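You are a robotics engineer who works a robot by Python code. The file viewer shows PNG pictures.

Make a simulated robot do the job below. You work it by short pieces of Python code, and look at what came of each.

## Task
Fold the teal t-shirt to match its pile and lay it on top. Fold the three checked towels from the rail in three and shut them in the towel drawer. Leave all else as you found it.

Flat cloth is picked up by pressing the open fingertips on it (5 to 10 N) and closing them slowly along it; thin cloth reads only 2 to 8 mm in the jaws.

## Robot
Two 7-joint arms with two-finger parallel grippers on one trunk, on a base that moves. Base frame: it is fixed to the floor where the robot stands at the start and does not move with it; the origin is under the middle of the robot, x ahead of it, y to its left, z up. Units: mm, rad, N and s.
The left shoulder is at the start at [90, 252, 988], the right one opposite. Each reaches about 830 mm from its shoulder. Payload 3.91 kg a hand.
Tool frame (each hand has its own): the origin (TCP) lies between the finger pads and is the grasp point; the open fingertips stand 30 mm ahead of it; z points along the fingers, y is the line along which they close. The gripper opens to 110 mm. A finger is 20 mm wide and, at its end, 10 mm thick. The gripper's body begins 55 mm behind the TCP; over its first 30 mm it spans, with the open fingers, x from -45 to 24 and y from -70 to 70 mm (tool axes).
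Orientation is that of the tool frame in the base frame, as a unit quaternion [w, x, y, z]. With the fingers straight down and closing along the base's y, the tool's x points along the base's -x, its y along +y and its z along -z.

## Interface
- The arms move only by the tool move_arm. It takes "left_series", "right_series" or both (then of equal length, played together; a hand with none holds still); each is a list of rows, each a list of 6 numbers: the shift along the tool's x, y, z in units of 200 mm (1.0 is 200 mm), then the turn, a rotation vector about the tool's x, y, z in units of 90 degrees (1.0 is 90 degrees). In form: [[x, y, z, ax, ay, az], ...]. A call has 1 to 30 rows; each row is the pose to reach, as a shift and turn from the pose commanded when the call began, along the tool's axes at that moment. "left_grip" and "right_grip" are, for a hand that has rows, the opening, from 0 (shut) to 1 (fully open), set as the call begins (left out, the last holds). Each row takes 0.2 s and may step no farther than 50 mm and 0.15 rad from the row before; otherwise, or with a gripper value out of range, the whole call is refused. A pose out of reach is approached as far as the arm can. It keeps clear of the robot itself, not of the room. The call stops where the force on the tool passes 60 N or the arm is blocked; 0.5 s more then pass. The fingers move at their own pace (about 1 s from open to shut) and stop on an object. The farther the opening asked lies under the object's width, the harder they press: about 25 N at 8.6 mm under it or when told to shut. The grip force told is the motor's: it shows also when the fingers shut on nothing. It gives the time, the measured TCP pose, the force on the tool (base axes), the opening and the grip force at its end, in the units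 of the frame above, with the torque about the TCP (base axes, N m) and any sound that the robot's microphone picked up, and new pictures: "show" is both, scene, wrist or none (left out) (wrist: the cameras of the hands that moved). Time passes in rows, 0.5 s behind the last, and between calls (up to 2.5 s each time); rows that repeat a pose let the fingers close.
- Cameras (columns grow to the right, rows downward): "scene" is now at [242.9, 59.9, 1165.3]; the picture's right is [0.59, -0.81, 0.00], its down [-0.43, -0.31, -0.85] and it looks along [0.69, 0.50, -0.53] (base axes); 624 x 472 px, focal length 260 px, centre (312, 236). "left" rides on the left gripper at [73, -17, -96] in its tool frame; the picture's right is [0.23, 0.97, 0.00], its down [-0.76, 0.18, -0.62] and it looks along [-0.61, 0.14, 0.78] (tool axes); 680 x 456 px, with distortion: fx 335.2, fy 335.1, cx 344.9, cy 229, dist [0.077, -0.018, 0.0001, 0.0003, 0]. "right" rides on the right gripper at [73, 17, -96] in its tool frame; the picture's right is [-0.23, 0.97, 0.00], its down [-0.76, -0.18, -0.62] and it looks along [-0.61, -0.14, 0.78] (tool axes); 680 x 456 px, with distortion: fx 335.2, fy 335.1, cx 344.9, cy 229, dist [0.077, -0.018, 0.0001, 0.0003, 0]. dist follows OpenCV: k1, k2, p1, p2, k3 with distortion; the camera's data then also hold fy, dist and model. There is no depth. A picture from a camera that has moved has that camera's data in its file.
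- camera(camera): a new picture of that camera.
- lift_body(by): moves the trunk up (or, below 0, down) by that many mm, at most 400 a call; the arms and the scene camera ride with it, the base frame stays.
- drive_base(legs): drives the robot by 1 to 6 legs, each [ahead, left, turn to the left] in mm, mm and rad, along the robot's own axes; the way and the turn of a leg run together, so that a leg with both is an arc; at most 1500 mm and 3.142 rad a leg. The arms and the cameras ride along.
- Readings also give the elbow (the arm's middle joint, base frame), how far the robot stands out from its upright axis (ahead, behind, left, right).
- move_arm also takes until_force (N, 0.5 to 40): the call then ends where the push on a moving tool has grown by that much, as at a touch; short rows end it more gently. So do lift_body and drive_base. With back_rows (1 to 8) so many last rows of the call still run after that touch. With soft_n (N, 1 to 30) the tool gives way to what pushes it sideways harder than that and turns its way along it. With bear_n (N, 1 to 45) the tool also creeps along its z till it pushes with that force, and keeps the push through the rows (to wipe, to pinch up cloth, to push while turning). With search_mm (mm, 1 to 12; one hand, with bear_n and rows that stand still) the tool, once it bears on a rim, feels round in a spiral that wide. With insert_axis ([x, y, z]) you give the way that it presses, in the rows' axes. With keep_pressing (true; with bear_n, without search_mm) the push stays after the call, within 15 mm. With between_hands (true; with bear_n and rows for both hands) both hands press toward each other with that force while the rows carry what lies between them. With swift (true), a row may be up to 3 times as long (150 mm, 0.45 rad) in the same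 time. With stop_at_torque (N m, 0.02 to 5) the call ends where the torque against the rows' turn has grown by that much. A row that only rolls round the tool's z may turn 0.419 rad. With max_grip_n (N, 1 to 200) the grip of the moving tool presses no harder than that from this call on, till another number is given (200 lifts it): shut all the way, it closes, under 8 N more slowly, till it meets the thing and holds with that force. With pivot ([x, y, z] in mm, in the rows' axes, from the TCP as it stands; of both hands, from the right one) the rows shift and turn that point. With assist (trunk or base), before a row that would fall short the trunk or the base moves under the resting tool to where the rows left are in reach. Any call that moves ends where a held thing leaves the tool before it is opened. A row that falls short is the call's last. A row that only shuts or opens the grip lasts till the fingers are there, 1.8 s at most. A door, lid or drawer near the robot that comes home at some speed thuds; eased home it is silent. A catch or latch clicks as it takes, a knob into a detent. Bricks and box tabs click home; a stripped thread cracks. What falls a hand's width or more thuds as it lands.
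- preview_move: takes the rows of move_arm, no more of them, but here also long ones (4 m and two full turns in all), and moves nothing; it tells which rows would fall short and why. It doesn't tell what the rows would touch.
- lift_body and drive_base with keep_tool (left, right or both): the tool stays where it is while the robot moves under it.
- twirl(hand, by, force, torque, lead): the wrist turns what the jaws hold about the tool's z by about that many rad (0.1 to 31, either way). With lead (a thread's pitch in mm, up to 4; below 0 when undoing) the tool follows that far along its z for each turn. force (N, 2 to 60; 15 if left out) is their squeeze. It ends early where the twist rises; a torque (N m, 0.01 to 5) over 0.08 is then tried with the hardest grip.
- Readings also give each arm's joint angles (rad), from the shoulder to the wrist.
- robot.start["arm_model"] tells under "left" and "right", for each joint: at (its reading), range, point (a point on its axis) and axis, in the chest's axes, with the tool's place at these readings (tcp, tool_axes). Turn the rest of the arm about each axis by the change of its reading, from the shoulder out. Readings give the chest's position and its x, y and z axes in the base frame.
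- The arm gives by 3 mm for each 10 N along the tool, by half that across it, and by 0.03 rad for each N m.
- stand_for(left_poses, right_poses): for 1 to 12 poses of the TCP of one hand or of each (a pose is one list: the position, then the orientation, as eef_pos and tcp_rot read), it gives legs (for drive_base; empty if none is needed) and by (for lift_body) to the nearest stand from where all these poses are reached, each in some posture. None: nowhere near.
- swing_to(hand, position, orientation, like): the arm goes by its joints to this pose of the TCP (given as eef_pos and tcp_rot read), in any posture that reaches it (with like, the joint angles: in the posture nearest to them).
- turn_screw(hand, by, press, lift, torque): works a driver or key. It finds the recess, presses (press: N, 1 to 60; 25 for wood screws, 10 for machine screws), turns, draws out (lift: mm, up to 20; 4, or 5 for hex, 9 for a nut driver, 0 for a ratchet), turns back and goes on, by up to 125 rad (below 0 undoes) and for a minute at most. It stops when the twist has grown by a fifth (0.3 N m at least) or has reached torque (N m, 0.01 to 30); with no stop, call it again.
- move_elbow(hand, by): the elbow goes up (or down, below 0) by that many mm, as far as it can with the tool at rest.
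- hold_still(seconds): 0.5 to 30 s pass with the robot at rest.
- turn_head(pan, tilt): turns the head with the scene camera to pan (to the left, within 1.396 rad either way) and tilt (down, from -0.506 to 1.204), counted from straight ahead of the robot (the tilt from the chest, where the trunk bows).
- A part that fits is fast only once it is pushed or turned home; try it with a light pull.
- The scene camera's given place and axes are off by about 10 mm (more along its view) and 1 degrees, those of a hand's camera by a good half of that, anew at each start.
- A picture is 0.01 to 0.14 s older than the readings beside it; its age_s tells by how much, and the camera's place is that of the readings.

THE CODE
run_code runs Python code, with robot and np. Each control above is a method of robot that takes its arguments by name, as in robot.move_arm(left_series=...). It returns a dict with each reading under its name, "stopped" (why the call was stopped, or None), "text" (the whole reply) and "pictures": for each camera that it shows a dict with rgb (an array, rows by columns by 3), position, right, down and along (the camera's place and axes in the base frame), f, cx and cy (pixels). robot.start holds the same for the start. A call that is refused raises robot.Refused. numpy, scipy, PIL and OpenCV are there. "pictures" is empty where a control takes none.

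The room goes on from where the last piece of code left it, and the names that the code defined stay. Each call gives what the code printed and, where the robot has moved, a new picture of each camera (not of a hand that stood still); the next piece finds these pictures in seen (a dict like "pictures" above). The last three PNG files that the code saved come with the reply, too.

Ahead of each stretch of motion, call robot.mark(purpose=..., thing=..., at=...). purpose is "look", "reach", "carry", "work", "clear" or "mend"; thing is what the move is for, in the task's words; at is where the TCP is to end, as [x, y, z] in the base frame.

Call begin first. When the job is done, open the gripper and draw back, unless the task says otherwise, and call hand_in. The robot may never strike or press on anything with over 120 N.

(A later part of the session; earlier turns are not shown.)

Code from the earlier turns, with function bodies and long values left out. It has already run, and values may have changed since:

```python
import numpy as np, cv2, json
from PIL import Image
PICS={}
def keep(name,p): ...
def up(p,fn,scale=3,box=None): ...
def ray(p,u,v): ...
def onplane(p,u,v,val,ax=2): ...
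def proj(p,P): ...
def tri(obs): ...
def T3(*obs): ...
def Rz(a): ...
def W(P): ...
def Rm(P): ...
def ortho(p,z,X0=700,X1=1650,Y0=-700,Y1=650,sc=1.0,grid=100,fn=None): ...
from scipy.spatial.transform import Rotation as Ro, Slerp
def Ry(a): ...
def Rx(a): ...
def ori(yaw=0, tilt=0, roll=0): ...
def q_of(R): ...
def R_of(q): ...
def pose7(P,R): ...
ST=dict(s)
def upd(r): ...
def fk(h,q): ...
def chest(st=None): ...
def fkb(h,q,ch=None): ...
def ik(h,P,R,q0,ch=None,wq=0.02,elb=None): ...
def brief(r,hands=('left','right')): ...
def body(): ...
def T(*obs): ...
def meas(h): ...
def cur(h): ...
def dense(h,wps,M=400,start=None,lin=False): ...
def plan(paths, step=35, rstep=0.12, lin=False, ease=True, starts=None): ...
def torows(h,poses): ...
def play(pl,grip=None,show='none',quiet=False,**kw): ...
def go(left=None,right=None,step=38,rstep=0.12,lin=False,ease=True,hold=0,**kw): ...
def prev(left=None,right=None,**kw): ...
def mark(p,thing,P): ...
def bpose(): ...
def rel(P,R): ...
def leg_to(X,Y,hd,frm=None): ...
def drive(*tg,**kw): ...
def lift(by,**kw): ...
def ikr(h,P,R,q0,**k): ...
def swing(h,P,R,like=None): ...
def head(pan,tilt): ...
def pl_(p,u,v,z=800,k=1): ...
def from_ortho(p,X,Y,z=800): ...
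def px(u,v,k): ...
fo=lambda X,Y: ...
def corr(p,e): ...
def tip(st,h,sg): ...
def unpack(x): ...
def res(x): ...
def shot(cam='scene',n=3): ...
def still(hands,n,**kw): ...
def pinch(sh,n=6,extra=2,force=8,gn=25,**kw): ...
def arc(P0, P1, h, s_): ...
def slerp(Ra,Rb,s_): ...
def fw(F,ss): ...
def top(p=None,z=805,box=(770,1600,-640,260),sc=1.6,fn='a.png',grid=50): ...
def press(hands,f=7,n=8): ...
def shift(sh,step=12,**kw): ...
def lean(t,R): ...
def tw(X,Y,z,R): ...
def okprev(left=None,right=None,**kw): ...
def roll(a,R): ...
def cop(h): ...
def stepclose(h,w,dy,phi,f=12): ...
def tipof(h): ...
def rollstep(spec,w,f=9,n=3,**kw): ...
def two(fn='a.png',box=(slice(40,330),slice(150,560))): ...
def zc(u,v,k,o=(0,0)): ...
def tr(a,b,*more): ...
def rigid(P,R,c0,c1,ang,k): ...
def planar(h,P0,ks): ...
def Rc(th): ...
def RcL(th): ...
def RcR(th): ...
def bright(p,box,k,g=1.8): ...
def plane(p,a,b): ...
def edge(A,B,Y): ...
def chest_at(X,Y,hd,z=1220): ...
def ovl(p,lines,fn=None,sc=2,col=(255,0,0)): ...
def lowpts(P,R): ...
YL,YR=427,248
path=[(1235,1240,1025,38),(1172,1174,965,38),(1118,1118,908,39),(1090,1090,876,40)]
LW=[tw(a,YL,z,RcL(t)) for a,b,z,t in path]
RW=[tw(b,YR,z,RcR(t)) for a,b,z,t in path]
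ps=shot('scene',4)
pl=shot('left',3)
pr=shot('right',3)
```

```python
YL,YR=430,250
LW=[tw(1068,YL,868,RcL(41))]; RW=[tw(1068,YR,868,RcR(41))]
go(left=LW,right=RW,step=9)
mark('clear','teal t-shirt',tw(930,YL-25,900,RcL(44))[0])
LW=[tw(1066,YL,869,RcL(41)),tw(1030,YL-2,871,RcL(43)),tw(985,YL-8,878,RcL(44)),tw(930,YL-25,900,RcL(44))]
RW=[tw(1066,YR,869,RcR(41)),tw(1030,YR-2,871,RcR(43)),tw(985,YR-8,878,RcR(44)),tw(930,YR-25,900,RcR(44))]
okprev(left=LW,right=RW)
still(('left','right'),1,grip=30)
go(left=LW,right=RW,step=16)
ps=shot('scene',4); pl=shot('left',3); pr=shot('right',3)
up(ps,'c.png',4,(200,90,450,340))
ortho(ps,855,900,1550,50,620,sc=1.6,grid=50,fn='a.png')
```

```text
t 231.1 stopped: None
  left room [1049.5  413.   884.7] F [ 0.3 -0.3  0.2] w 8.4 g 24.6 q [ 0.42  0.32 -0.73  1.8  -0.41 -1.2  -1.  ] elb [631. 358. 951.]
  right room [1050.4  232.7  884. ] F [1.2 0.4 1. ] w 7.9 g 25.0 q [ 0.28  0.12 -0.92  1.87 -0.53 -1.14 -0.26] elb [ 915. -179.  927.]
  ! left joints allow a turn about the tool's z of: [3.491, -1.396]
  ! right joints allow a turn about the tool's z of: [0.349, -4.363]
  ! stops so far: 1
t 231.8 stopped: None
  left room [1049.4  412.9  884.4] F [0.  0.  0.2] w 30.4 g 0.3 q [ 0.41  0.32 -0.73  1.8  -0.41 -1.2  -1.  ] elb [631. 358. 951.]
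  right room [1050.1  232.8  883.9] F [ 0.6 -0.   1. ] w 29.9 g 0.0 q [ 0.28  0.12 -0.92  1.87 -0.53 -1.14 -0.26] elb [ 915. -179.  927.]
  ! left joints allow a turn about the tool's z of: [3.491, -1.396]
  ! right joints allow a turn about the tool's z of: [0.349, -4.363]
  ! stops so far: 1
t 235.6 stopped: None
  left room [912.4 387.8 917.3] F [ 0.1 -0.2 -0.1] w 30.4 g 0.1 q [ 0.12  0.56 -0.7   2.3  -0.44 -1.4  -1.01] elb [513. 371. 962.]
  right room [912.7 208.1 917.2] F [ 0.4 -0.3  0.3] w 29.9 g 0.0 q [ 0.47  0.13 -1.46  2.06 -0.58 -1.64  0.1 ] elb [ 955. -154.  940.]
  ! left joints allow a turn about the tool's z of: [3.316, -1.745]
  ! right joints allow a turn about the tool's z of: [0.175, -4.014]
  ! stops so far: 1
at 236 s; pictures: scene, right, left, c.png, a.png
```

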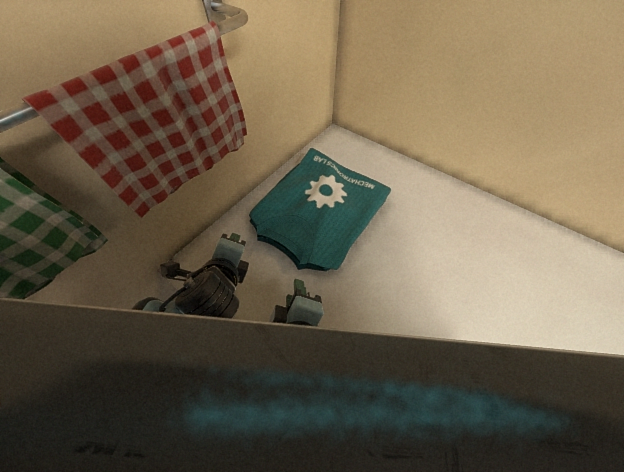

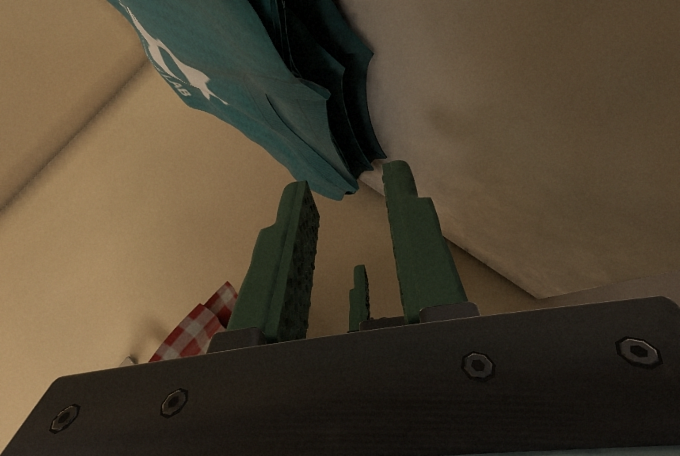

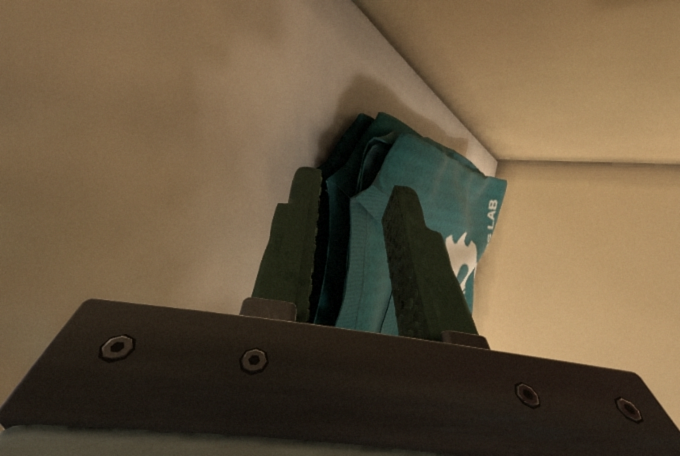

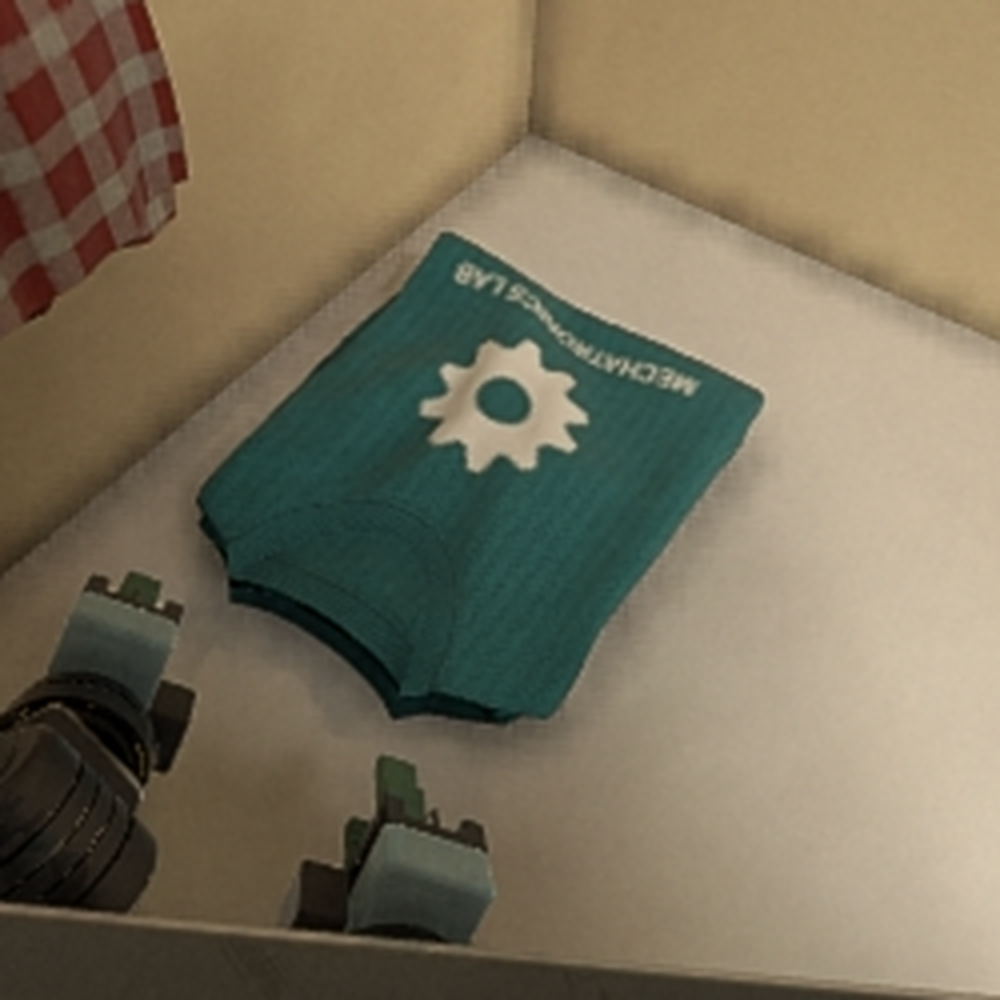

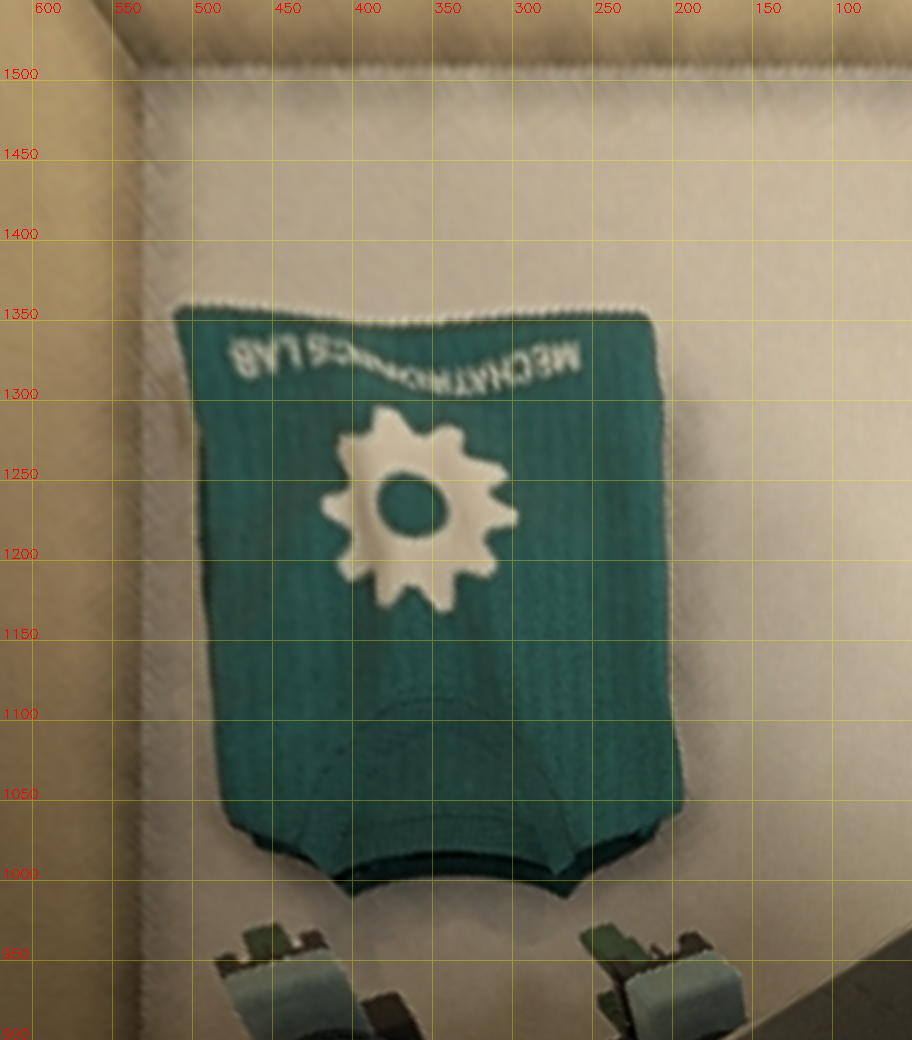

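```python
PICS['pile']=ps
mark('look','checked towels',meas('left')[0])
head(0.85,0.55)
p1=shot('scene',5); PICS['r1']=p1
up(p1,'a.png',2.4); print(Rm(p1['position']))
```

```text
[ 743.26995316  129.55731074 1462.4458226 ]
at 237 s; pictures: scene, a.png
```

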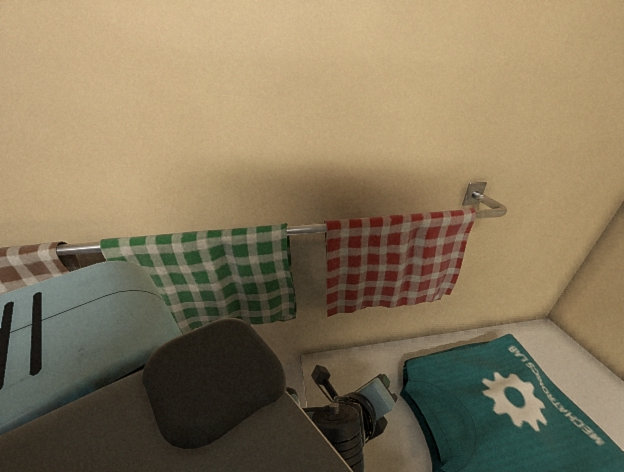

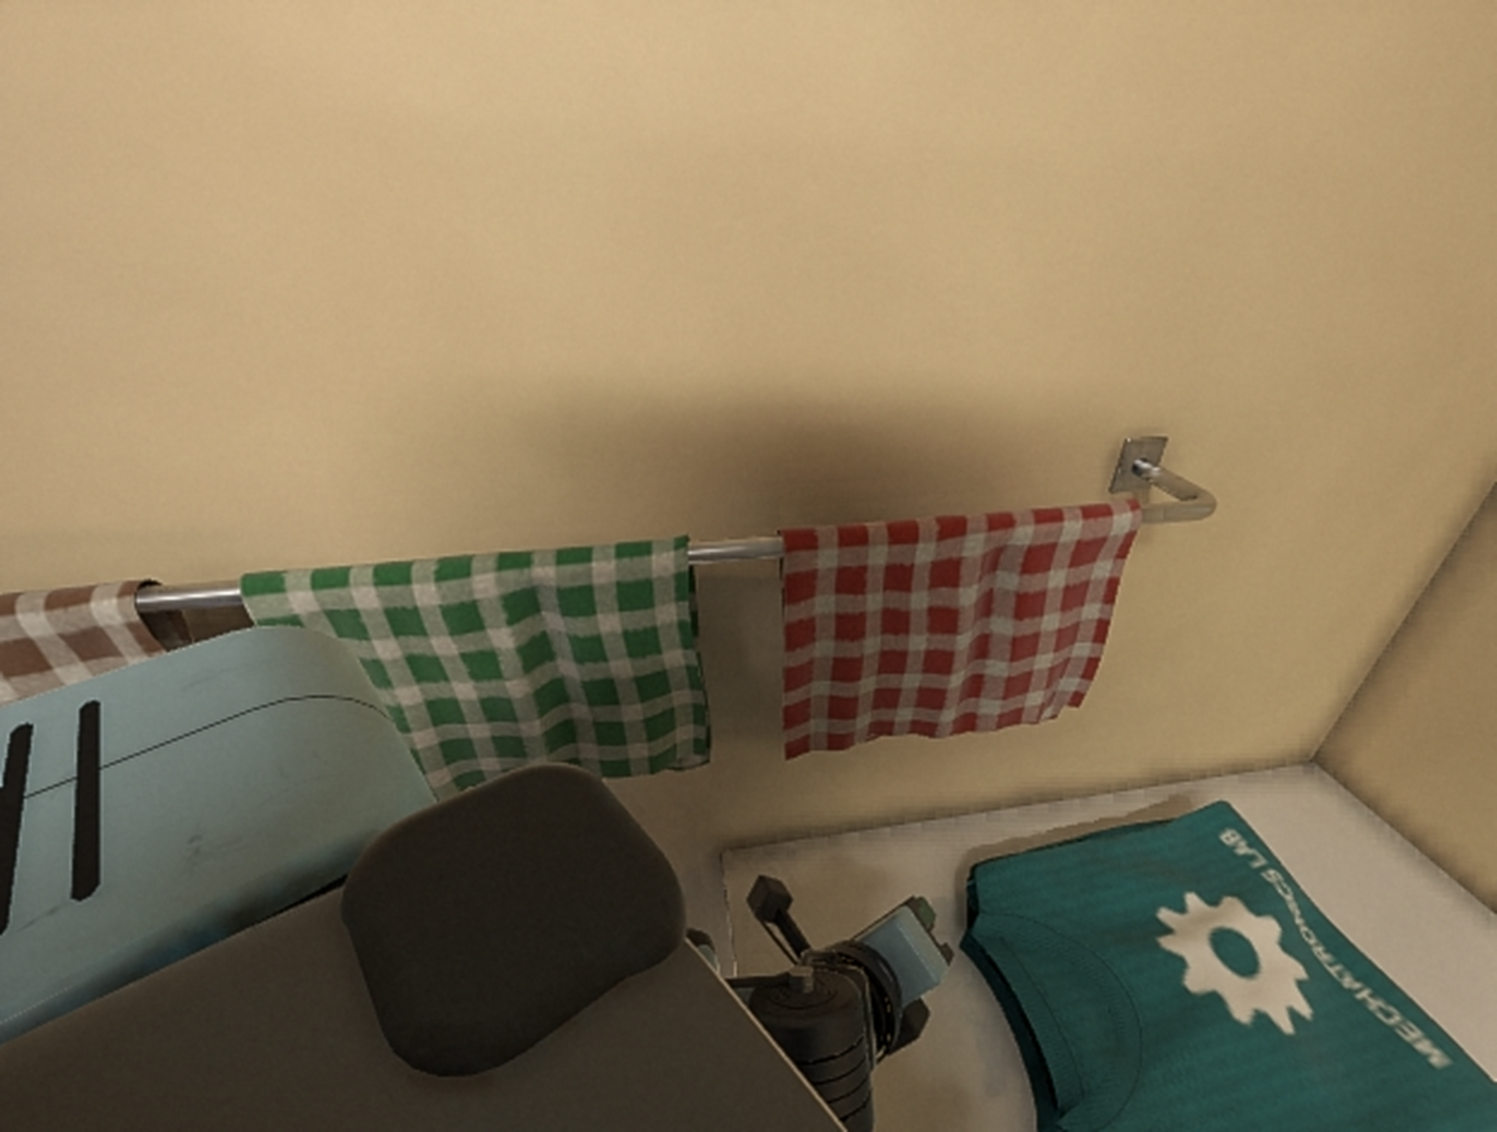

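```python
def orthoY(p,Y,X0,X1,z0,z1,sc=1.5,grid=50,fn=None):
    xs=np.arange(X0,X1,1/sc); zs=np.arange(z1,z0,-1/sc)
    ZZ,XX=np.meshgrid(zs,xs,indexing='ij')
    P=W(np.stack([XX,np.full_like(XX,Y),ZZ],-1).reshape(-1,3))
    uv=proj(p,P); zz=(P-p['position'])@p['along']; uv[zz<10]=-100
    if 'dist' in p:
        rr=np.linalg.norm(P-p['position'],axis=1)/np.maximum(zz,1e-3); uv[rr>1.8]=-100
    uv=uv.reshape(XX.shape+(2,)).astype(np.float32)
    im=cv2.remap(p['rgb'],uv[...,0],uv[...,1],cv2.INTER_CUBIC).copy(); ov=im.copy()
    for z in range(int(np.ceil(z0/grid))*grid,z1,grid):
        r_=int((z1-z)*sc); cv2.line(ov,(0,r_),(im.shape[1],r_),(255,255,0),1)
        for i in (im,ov): cv2.putText(i,str(z),(2,r_-2),0,0.45,(0,0,255),1)
    for X in range(int(np.ceil(X0/grid))*grid,X1,grid):
        c=int((X-X0)*sc); cv2.line(ov,(c,0),(c,im.shape[0]),(255,255,0),1)
        for i in (im,ov): cv2.putText(i,str(X),(c+2,12),0,0.45,(0,0,255),1)
    im=cv2.addWeighted(im,0.7,ov,0.3,0)
    if fn: Image.fromarray(im).save(fn)
    return im
print({k:Rm(v['position']).round() for k,v in PICS.items()})
ims=[orthoY(PICS[k],483,100,1250,1000,1300,sc=1.3) for k in ('r1','pile','s0','s2')]
Image.fromarray(np.vstack(ims)).save('a.png')
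up(PICS['s0'],'b.png',2.4); up(PICS['s2'],'c.png',2.4)
```

```text
{'s0': array([ 257.,   14., 1174.]), 's1': array([ 249.,  -89., 1237.]), 's2': array([ 197.,   71., 1221.]), 's3': array([ 240.,  -48., 1225.]), 's4': array([ 438., -296., 1225.]), 's5': array([ 367., -297., 1395.]), 'r5': array([ 611., -247., 1141.]), 'l5': array([ 439.,  150., 1041.]), 's6': array([ 366., -297., 1395.]), 's7': array([ 720., -294., 1395.]), 'l7': array([788., -77., 993.]), 'r7': array([ 859., -529.,  995.]), 'pile': array([ 798.,   76., 1416.]), 'r1': array([ 743.,  130., 1462.])}
at 237 s; pictures: a.png, b.png, c.png
```

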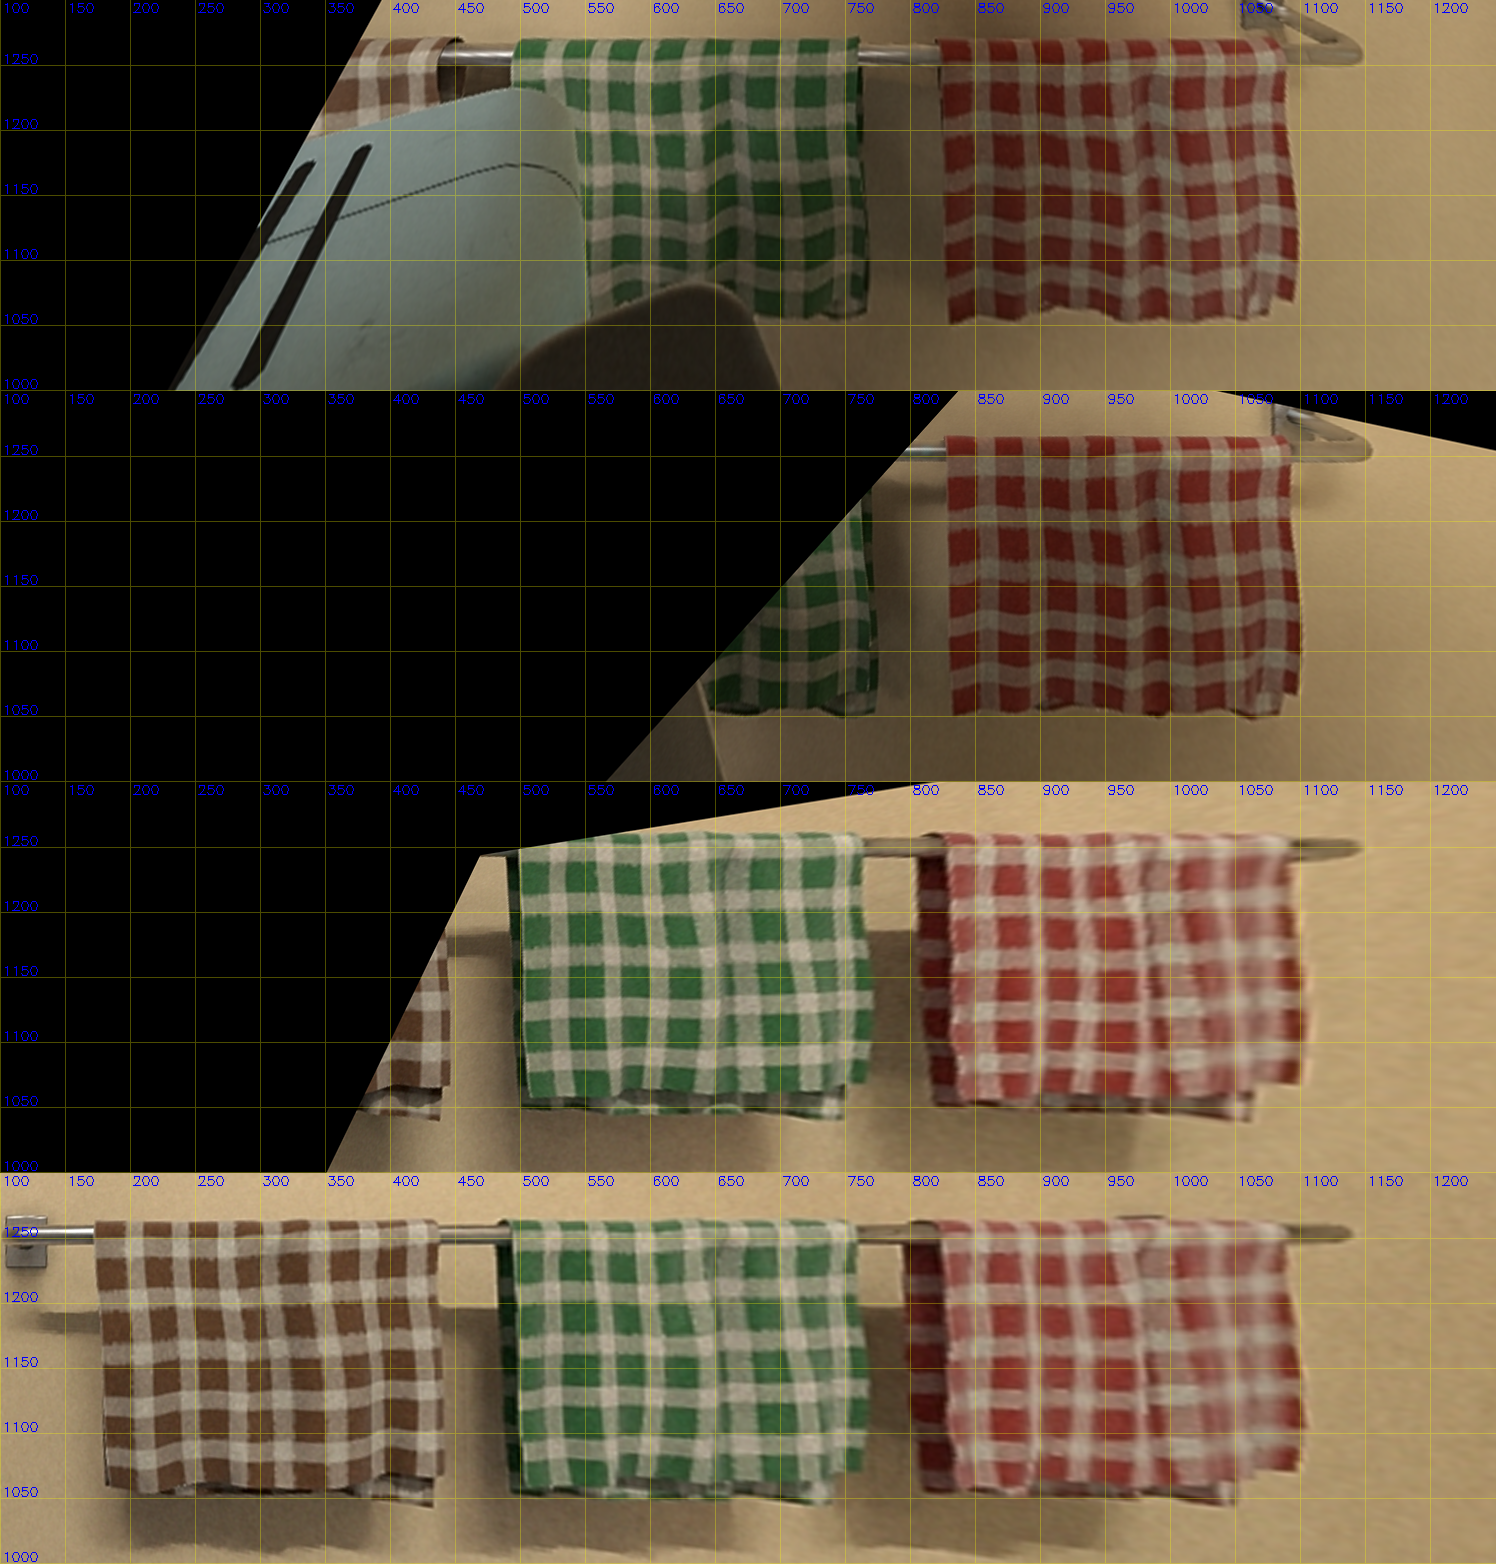

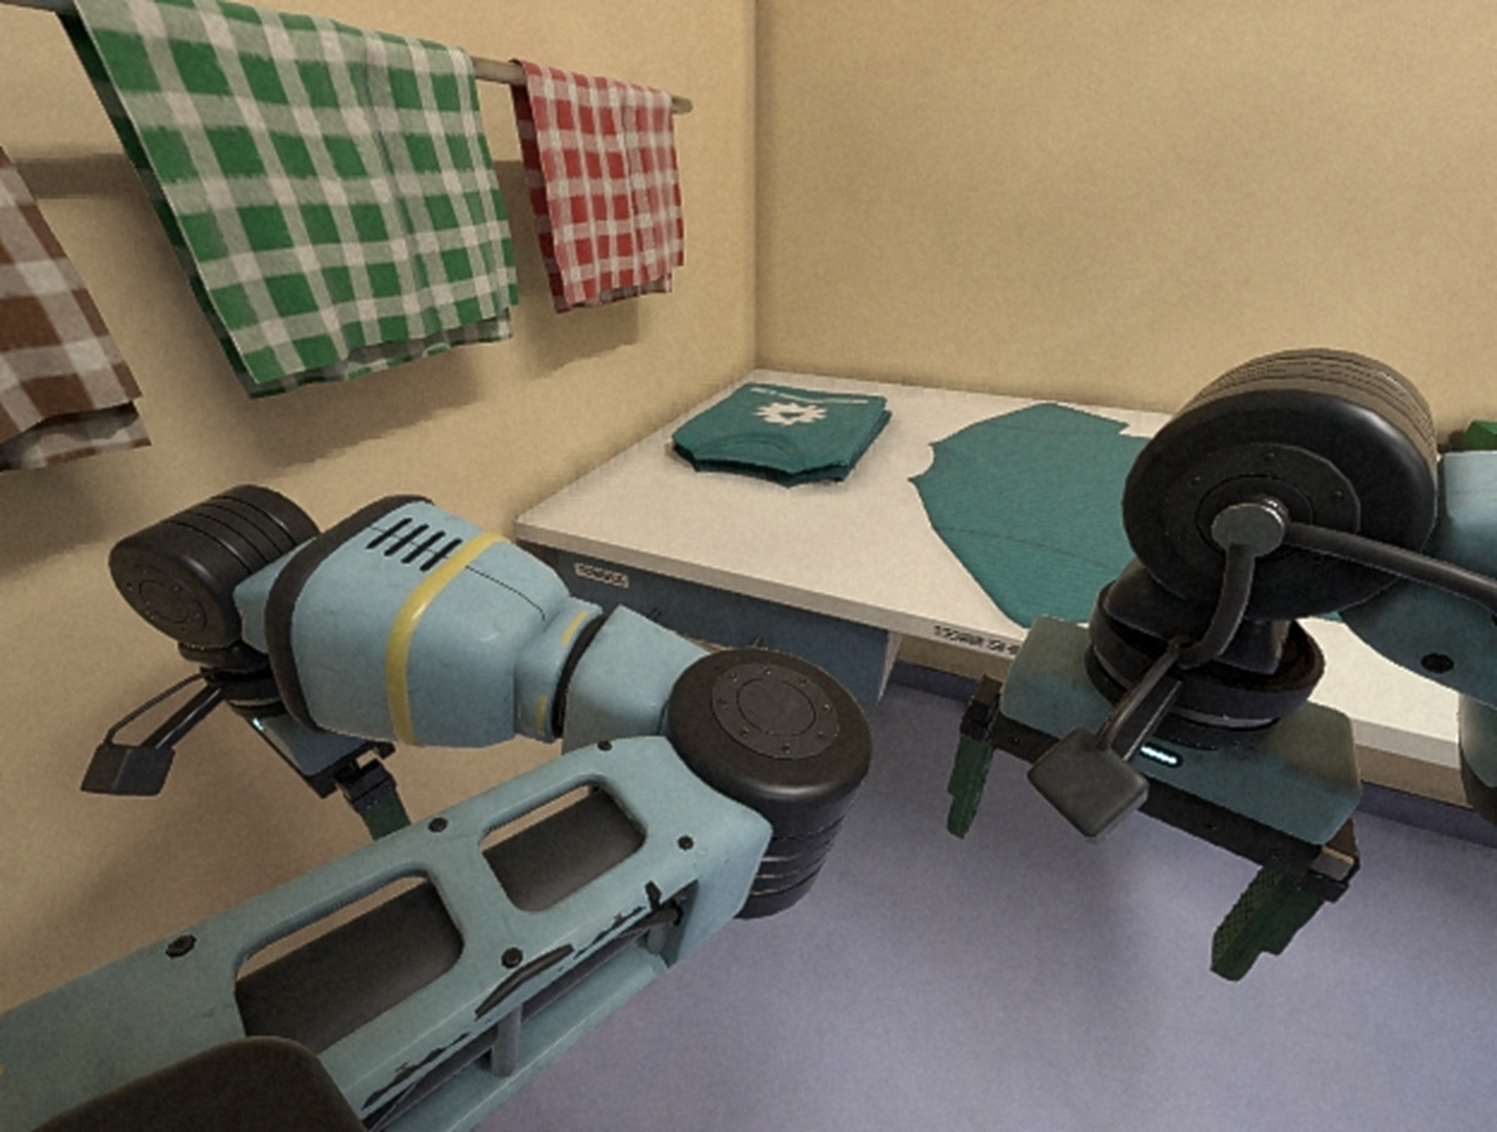

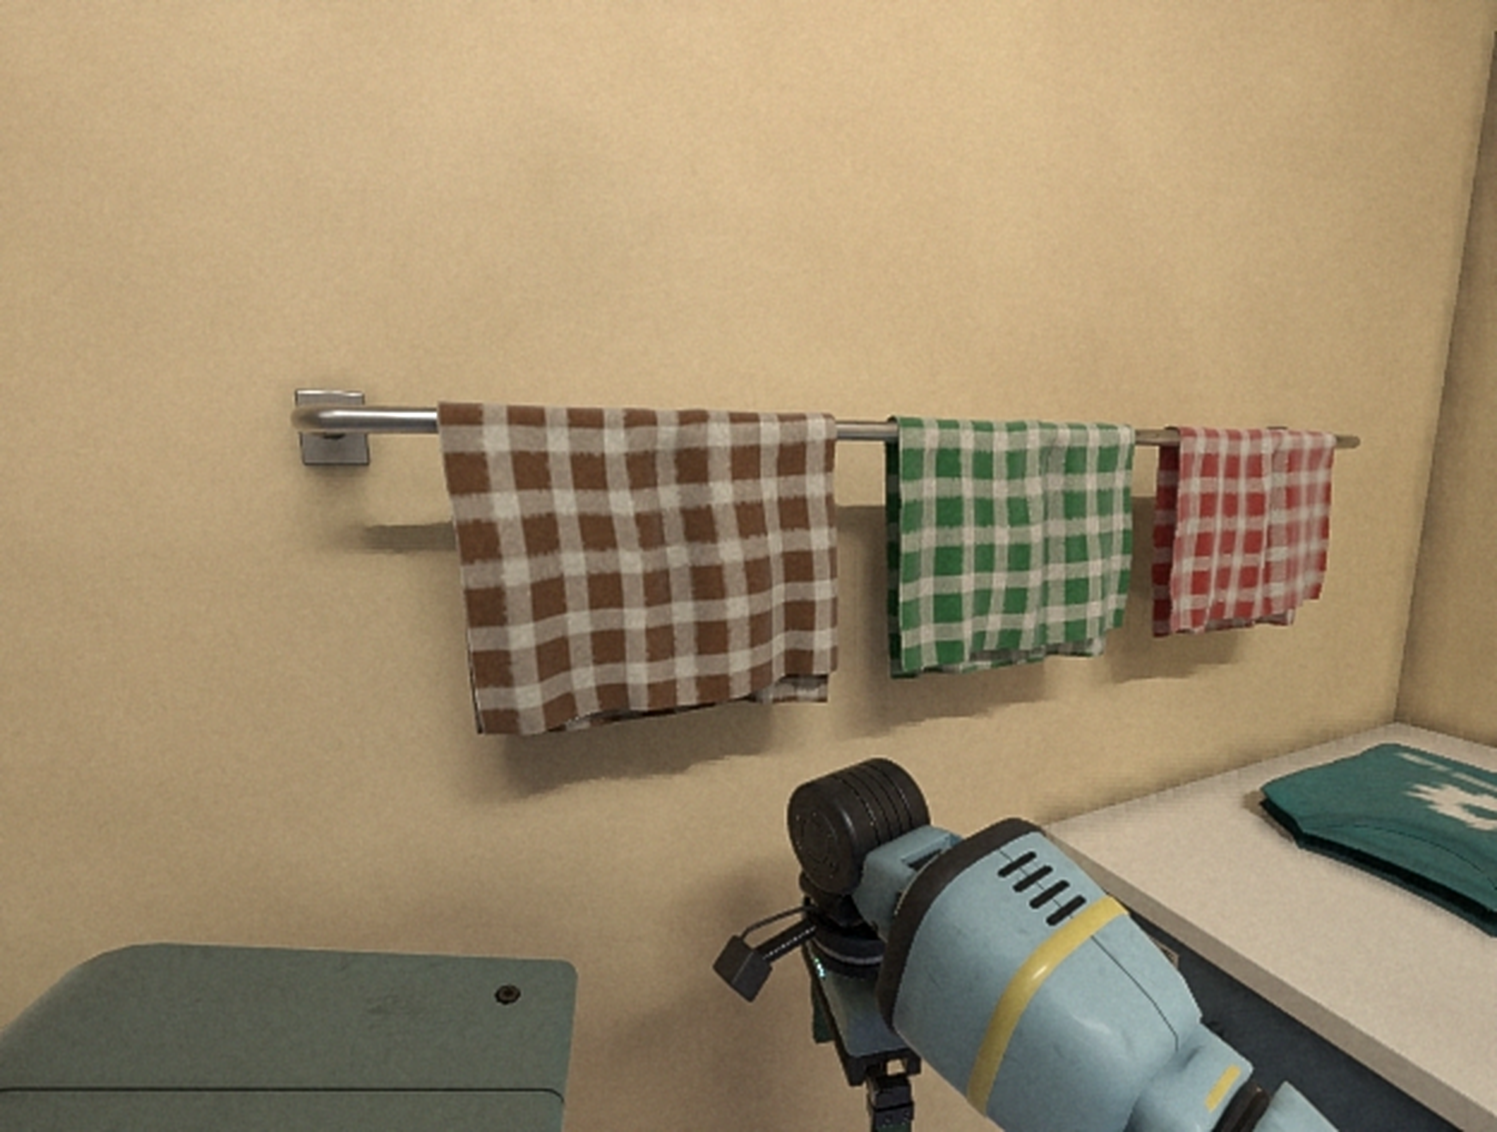

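```python
def orthoX(p,X,Y0,Y1,z0,z1,sc=1.5,grid=50,fn=None):
    ys=np.arange(Y1,Y0,-1/sc); zs=np.arange(z1,z0,-1/sc)
    ZZ,YY=np.meshgrid(zs,ys,indexing='ij')
    P=W(np.stack([np.full_like(YY,X),YY,ZZ],-1).reshape(-1,3))
    uv=proj(p,P); zz=(P-p['position'])@p['along']; uv[zz<10]=-100
    if 'dist' in p:
        rr=np.linalg.norm(P-p['position'],axis=1)/np.maximum(zz,1e-3); uv[rr>1.8]=-100
    uv=uv.reshape(YY.shape+(2,)).astype(np.float32)
    im=cv2.remap(p['rgb'],uv[...,0],uv[...,1],cv2.INTER_CUBIC).copy(); ov=im.copy()
    for z in range(int(np.ceil(z0/grid))*grid,z1,grid):
        r_=int((z1-z)*sc); cv2.line(ov,(0,r_),(im.shape[1],r_),(255,255,0),1)
        for i in (im,ov): cv2.putText(i,str(z),(2,r_-2),0,0.45,(255,0,0),1)
    for Y in range(int(np.ceil(Y0/grid))*grid,Y1,grid):
        c=int((Y1-Y)*sc); cv2.line(ov,(c,0),(c,im.shape[0]),(255,255,0),1)
        for i in (im,ov): cv2.putText(i,str(Y),(c+2,12),0,0.45,(255,0,0),1)
    im=cv2.addWeighted(im,0.8,ov,0.2,0)
    if fn: Image.fromarray(im).save(fn)
    return im
ims=[orthoX(PICS[k],785,-200,620,560,830,sc=1.5) for k in ('s0','s1','s3','s4','s5','s6','l5','s7')]
Image.fromarray(np.vstack(ims[:4])).save('a.png');Image.fromarray(np.vstack(ims[4:])).save('b.png')
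```

```text
at 237 s; pictures: a.png, b.png
```

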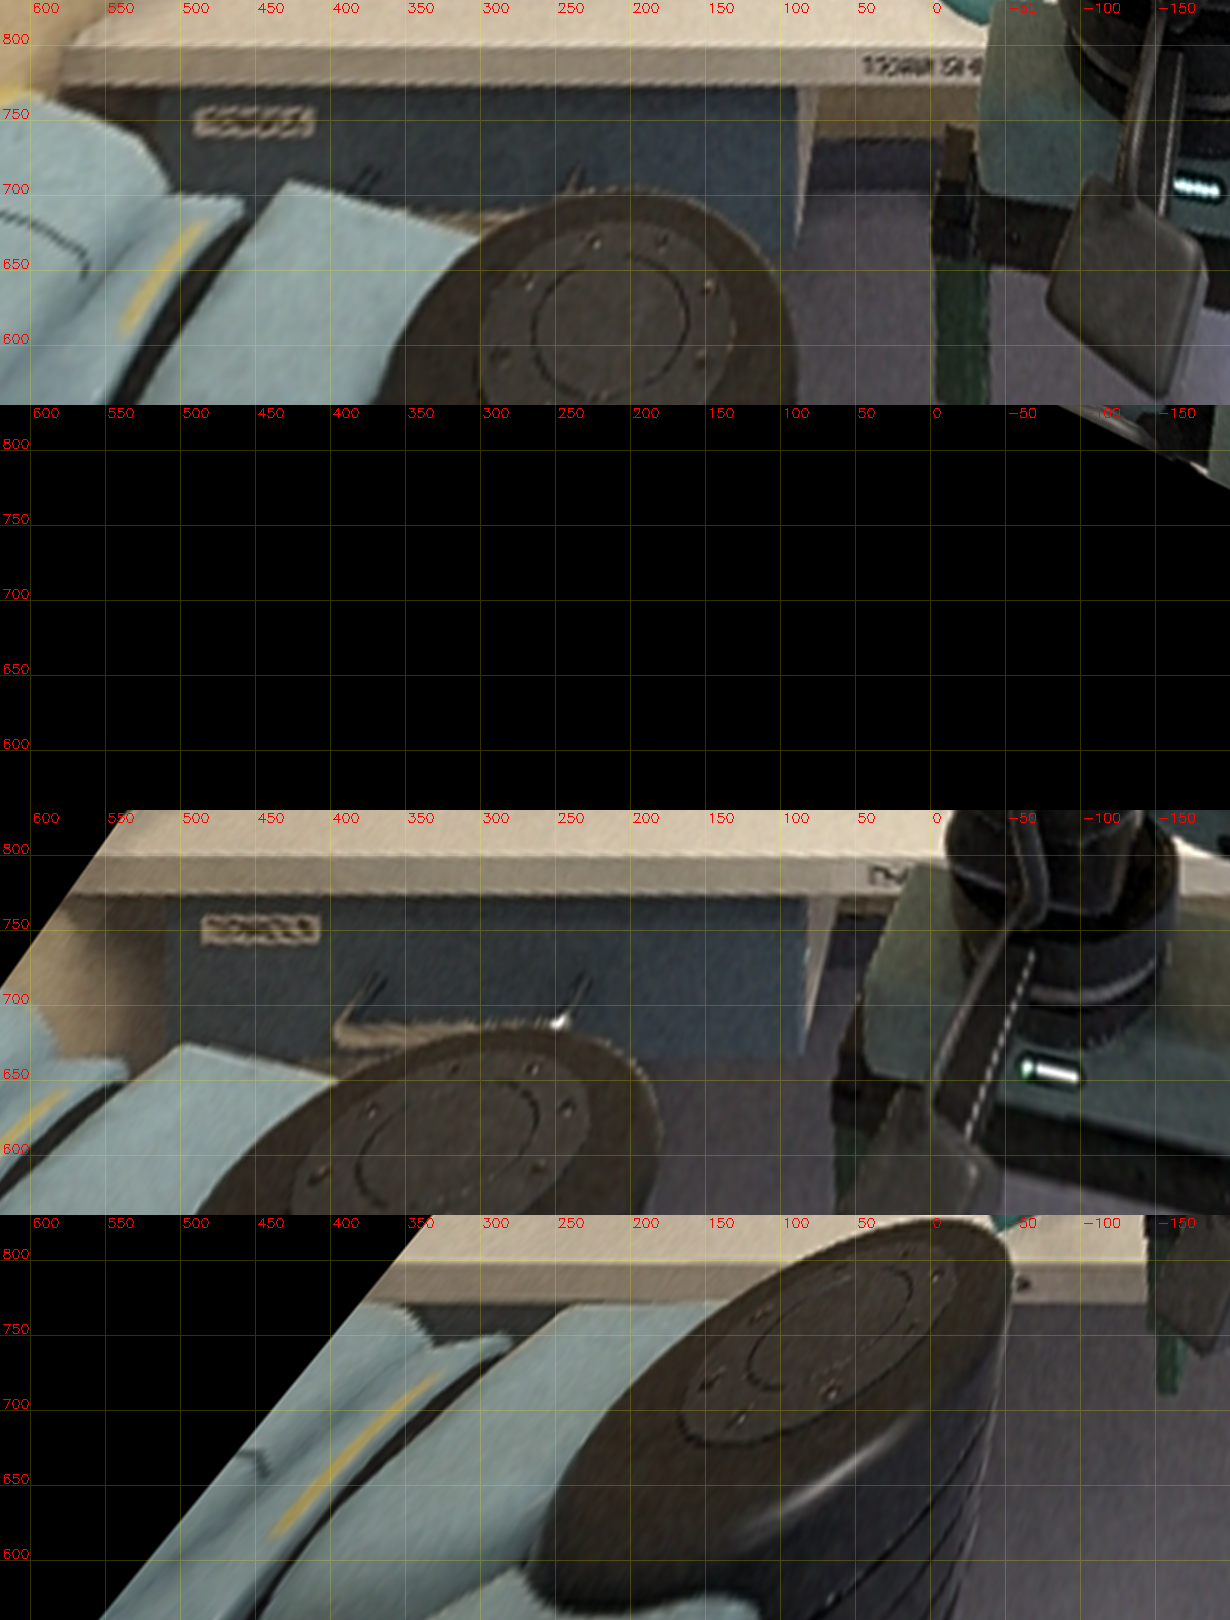

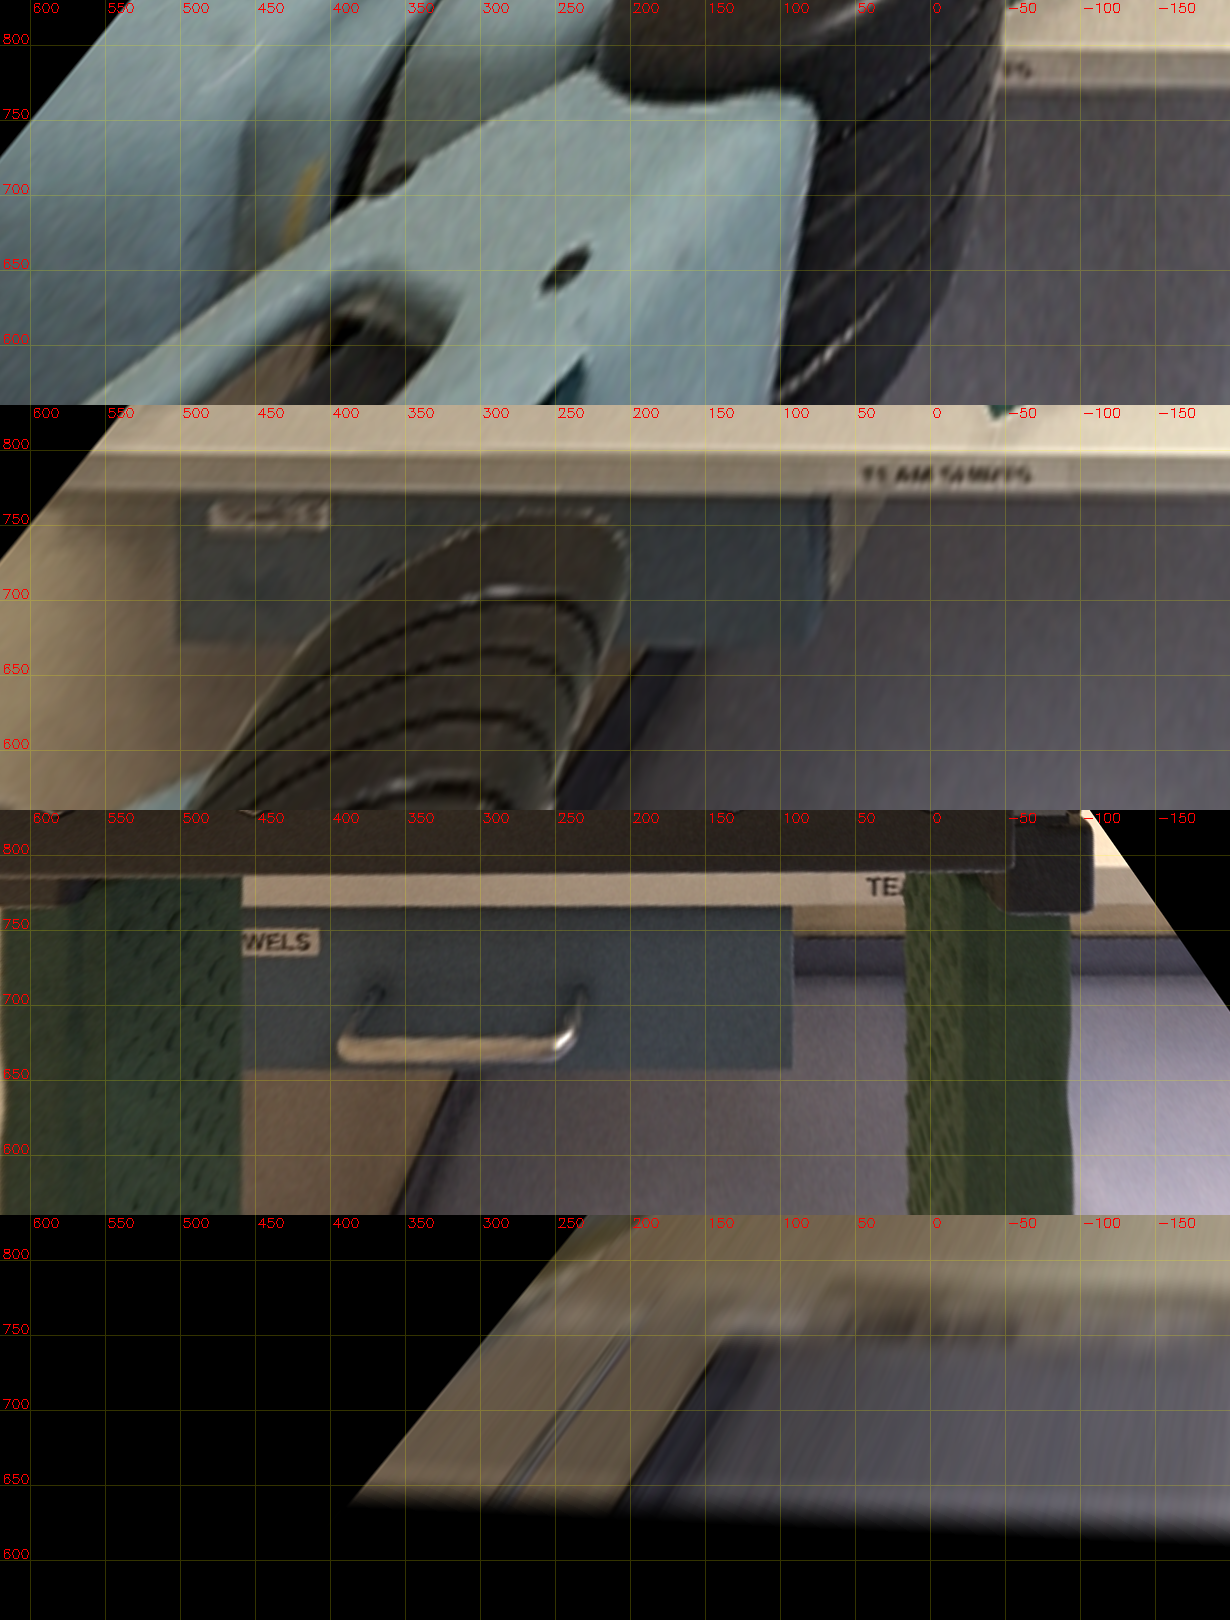

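```python
def Rlev(side): return lean(90,ori(-90 if side=='L' else 90))   # fingers +X, camera on the hand's left ('L') or right ('R')
def Rhd(th,psi): return Ry(np.radians(th))@Rz(np.radians(psi))@Rlev('L')
def RY(th,side,psi=0): return Rz(np.pi/2)@Ry(np.radians(th))@Rz(np.radians(psi))@Rlev(side)   # fingers +Y, th down
def sim(h,wps,q0,ch,n=4,start=None,pr=True):
    q=np.array(q0,float); prevp=start; out=[]
    for P,R in wps:
        if prevp is not None:
            for t in np.linspace(0,1,n+1)[1:-1]:
                Rm_=Slerp([0,1],Ro.from_matrix([prevp[1],R]))(t).as_matrix(); q,e,er,pts=ikr(h,prevp[0]*(1-t)+P*t,Rm_,q,ch=ch)
        q,e,er,pts=ikr(h,P,R,q,ch=ch); prevp=(P,R); out.append(q)
        if pr: print(h[0],(P+30*R[:,2]).round(),np.round(q,2),round(e,1),round(er,2),'elb',pts[3].round(),'wr',pts[5].round())
    return out
B0=(610,-115,84); ch=chest_at(*B0,1200)
ql=ST['left_joint angles']; qr=ST['right_joint angles']
o=sim('left',[tw(715,262,730,Rhd(18,38)),tw(765,310,715,Rhd(15,38)),tw(415,310,715,Rhd(15,38)),tw(370,270,760,Rhd(15,45))],ql,ch)
def chain(X,side):
    return [tw(X,420,1254,RY(0,side)),tw(X,552,1254,RY(0,side)),tw(X,400,1300,RY(10,side))]
def drape(X,side): return [tw(X,290,940,RY(45,side)),tw(X,440,780,RY(45,side)),tw(X,350,700,RY(45,side)),tw(X,270,720,RY(50,side))]
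for h,side,q0,Xg,Xd,Xr,Xb in (('left','R',ql,522,480,850,197),('right','L',qr,742,700,1070,417)):
    q0=np.array(q0); q0[6]+= (np.pi if h=='left' else -np.pi)*0.9
    o=sim(h,chain(Xg,side)+drape(Xd,side)+chain(Xr,side)+drape(Xd,side)[:1]+chain(Xb,side),q0,ch)
```

```text
l [715. 262. 730.] [ 0.25  0.23 -0.84  1.63 -0.6  -0.1  -1.07] 0.0 0.0 elb [309. -49. 864.] wr [550. 127. 784.]
l [765. 310. 715.] [ 0.37  0.04 -0.77  1.34 -0.61  0.04 -1.08] 0.0 0.0 elb [376. -15. 861.] wr [597. 175. 760.]
l [415. 310. 715.] [ 0.1   0.73 -0.45  1.55 -0.37  0.51 -0.93] 0.0 0.0 elb [149. -58. 938.] wr [247. 175. 760.]
l [370. 270. 760.] [-0.22  0.76 -0.18  1.79 -0.29  0.45 -1.01] 0.0 0.0 elb [ 129. -127.  970.] wr [220. 114. 800.]
l [ 522.  420. 1254.] [ 1.08 -0.03 -0.5   2.36 -0.48 -1.63  1.88] 0.0 0.0 elb [414. 192. 965.] wr [ 522.  200. 1254.]
l [ 522.  552. 1254.] [ 1.19  0.01 -0.37  1.93 -0.35 -1.29  1.97] 0.0 0.0 elb [400. 219. 994.] wr [ 522.  332. 1254.]
l [ 522.  400. 1300.] [ 1.33 -0.18 -0.4   2.31 -0.45 -1.99  1.72] 0.0 0.0 elb [ 466.  232. 1039.] wr [ 522.  183. 1338.]
l [480. 290. 940.] [ 0.59  0.33 -0.72  2.49 -0.2  -1.99  2.35] 19.2 0.06 elb [284.  65. 888.] wr [ 500.  153. 1091.]
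l [480. 440. 780.] [ 0.59  0.39 -0.65  1.84 -0.11 -1.25  2.42] 0.0 0.0 elb [266.  66. 894.] wr [480. 284. 936.]
l [480. 350. 700.] [ 0.33  0.41 -0.71  1.86 -0.34 -1.1   2.59] 0.0 0.0 elb [253. -13. 880.] wr [480. 194. 856.]
l [480. 270. 720.] [ 0.19  0.45 -0.73  2.1  -0.35 -1.27  2.58] 0.0 0.0 elb [234. -57. 886.] wr [480. 129. 889.]
l [ 850.  420. 1254.] [ 1.94 -0.38 -1.41  1.29 -0.05 -1.77  2.98] 0.8 0.0 elb [ 545.  234. 1207.] wr [ 849.  200. 1254.]
l [ 850.  552. 1254.] [ 1.95 -0.38 -1.39  0.87 -0.04 -1.32  2.98] 8.1 0.04 elb [ 545.  234. 1211.] wr [ 835.  330. 1254.]
l [ 850.  400. 1300.] [ 2.16 -0.38 -1.34  1.27  0.32 -1.81  2.98] 3.6 0.02 elb [ 544.  223. 1274.] wr [ 843.  184. 1338.]
l [480. 290. 940.] [ 1.09  0.65 -1.21  2.49  0.2  -1.99  2.98] 19.3 0.06 elb [207. 172. 995.] wr [ 499.  153. 1091.]
l [ 197.  420. 1254.] [ 2.95  1.85 -2.23  2.35  0.52 -0.81  2.54] 0.0 0.0 elb [  37.  -31. 1126.] wr [ 197.  200. 1254.]
l [ 197.  552. 1254.] [ 2.41  1.41 -1.95  1.91  0.25 -0.61  2.98] 0.0 0.0 elb [  49.   63. 1223.] wr [ 197.  332. 1254.]
l [ 197.  400. 1300.] [ 2.64  1.71 -1.69  2.29  0.97 -1.02  2.38] 0.0 0.0 elb [  31.  -22. 1179.] wr [ 197.  183. 1338.]
r [ 742.  420. 1254.] [ 2.27  0.56 -1.73  2.26  0.26 -1.54 -2.98] 0.0 0.0 elb [1046.  163. 1295.] wr [ 742.  200. 1254.]
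r [ 742.  552. 1254.] [ 2.25  0.44 -1.81  1.77  0.22 -1.17 -2.98] 0.0 0.0 elb [1011.  185. 1291.] wr [ 742.  332. 1254.]
r [ 742.  400. 1300.] [ 2.6   0.56 -1.77  2.22  0.73 -1.41 -2.98] 0.0 0.0 elb [1041.  117. 1378.] wr [ 742.  183. 1338.]
r [700. 290. 940.] [ 2.05  0.29 -2.06  2.35  0.63 -1.54 -2.57] 0.0 0.0 elb [ 968.  217. 1225.] wr [ 700.  134. 1095.]
r [700. 440. 780.] [ 1.76  0.17 -2.21  1.59  0.42 -1.03 -2.72] 0.0 0.0 elb [ 933.  221. 1128.] wr [700. 284. 935.]
r [700. 350. 700.] [ 1.56  0.16 -2.3   1.66  0.19 -1.19 -2.54] 0.0 0.0 elb [ 929.  201. 1062.] wr [700. 194. 855.]
r [700. 270. 720.] [ 1.58  0.2  -2.3   1.93  0.23 -1.37 -2.51] 0.0 0.0 elb [ 942.  200. 1066.] wr [700. 129. 888.]
r [1070.  420. 1254.] [ 2.95  1.4  -2.55  2.11  0.01 -0.54 -2.98] 7.7 0.05 elb [1194.  -74. 1245.] wr [1066.  207. 1241.]
r [1070.  552. 1254.] [ 2.57  1.02 -2.31  1.64 -0.09 -0.4  -2.7 ] 0.0 0.0 elb [1152.   37. 1296.] wr [1070.  332. 1254.]
r [1070.  400. 1300.] [ 2.95  1.34 -2.46  2.12  0.16 -0.62 -2.98] 35.7 0.26 elb [1190.  -65. 1263.] wr [1048.  209. 1275.]
r [700. 290. 940.] [ 2.47 -0.04 -2.39  2.35  0.73 -1.18 -2.12] 0.0 0.0 elb [ 862.  195. 1351.] wr [ 700.  134. 1096.]
r [ 417.  420. 1254.] [ 2.25 -0.38 -1.65  1.41  0.36 -1.6  -2.98] 10.6 0.05 elb [ 744.  196. 1291.] wr [ 437.  200. 1255.]
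r [ 417.  552. 1254.] [ 2.2  -0.38 -1.77  1.03  0.32 -1.15 -2.98] 25.9 0.11 elb [ 745.  202. 1273.] wr [ 462.  323. 1249.]
r [ 417.  400. 1300.] [ 2.54 -0.38 -1.64  1.36  0.81 -1.5  -2.98] 8.6 0.04 elb [ 739.  157. 1368.] wr [ 433.  183. 1338.]
at 237 s; pictures: none, as the robot has not moved
```

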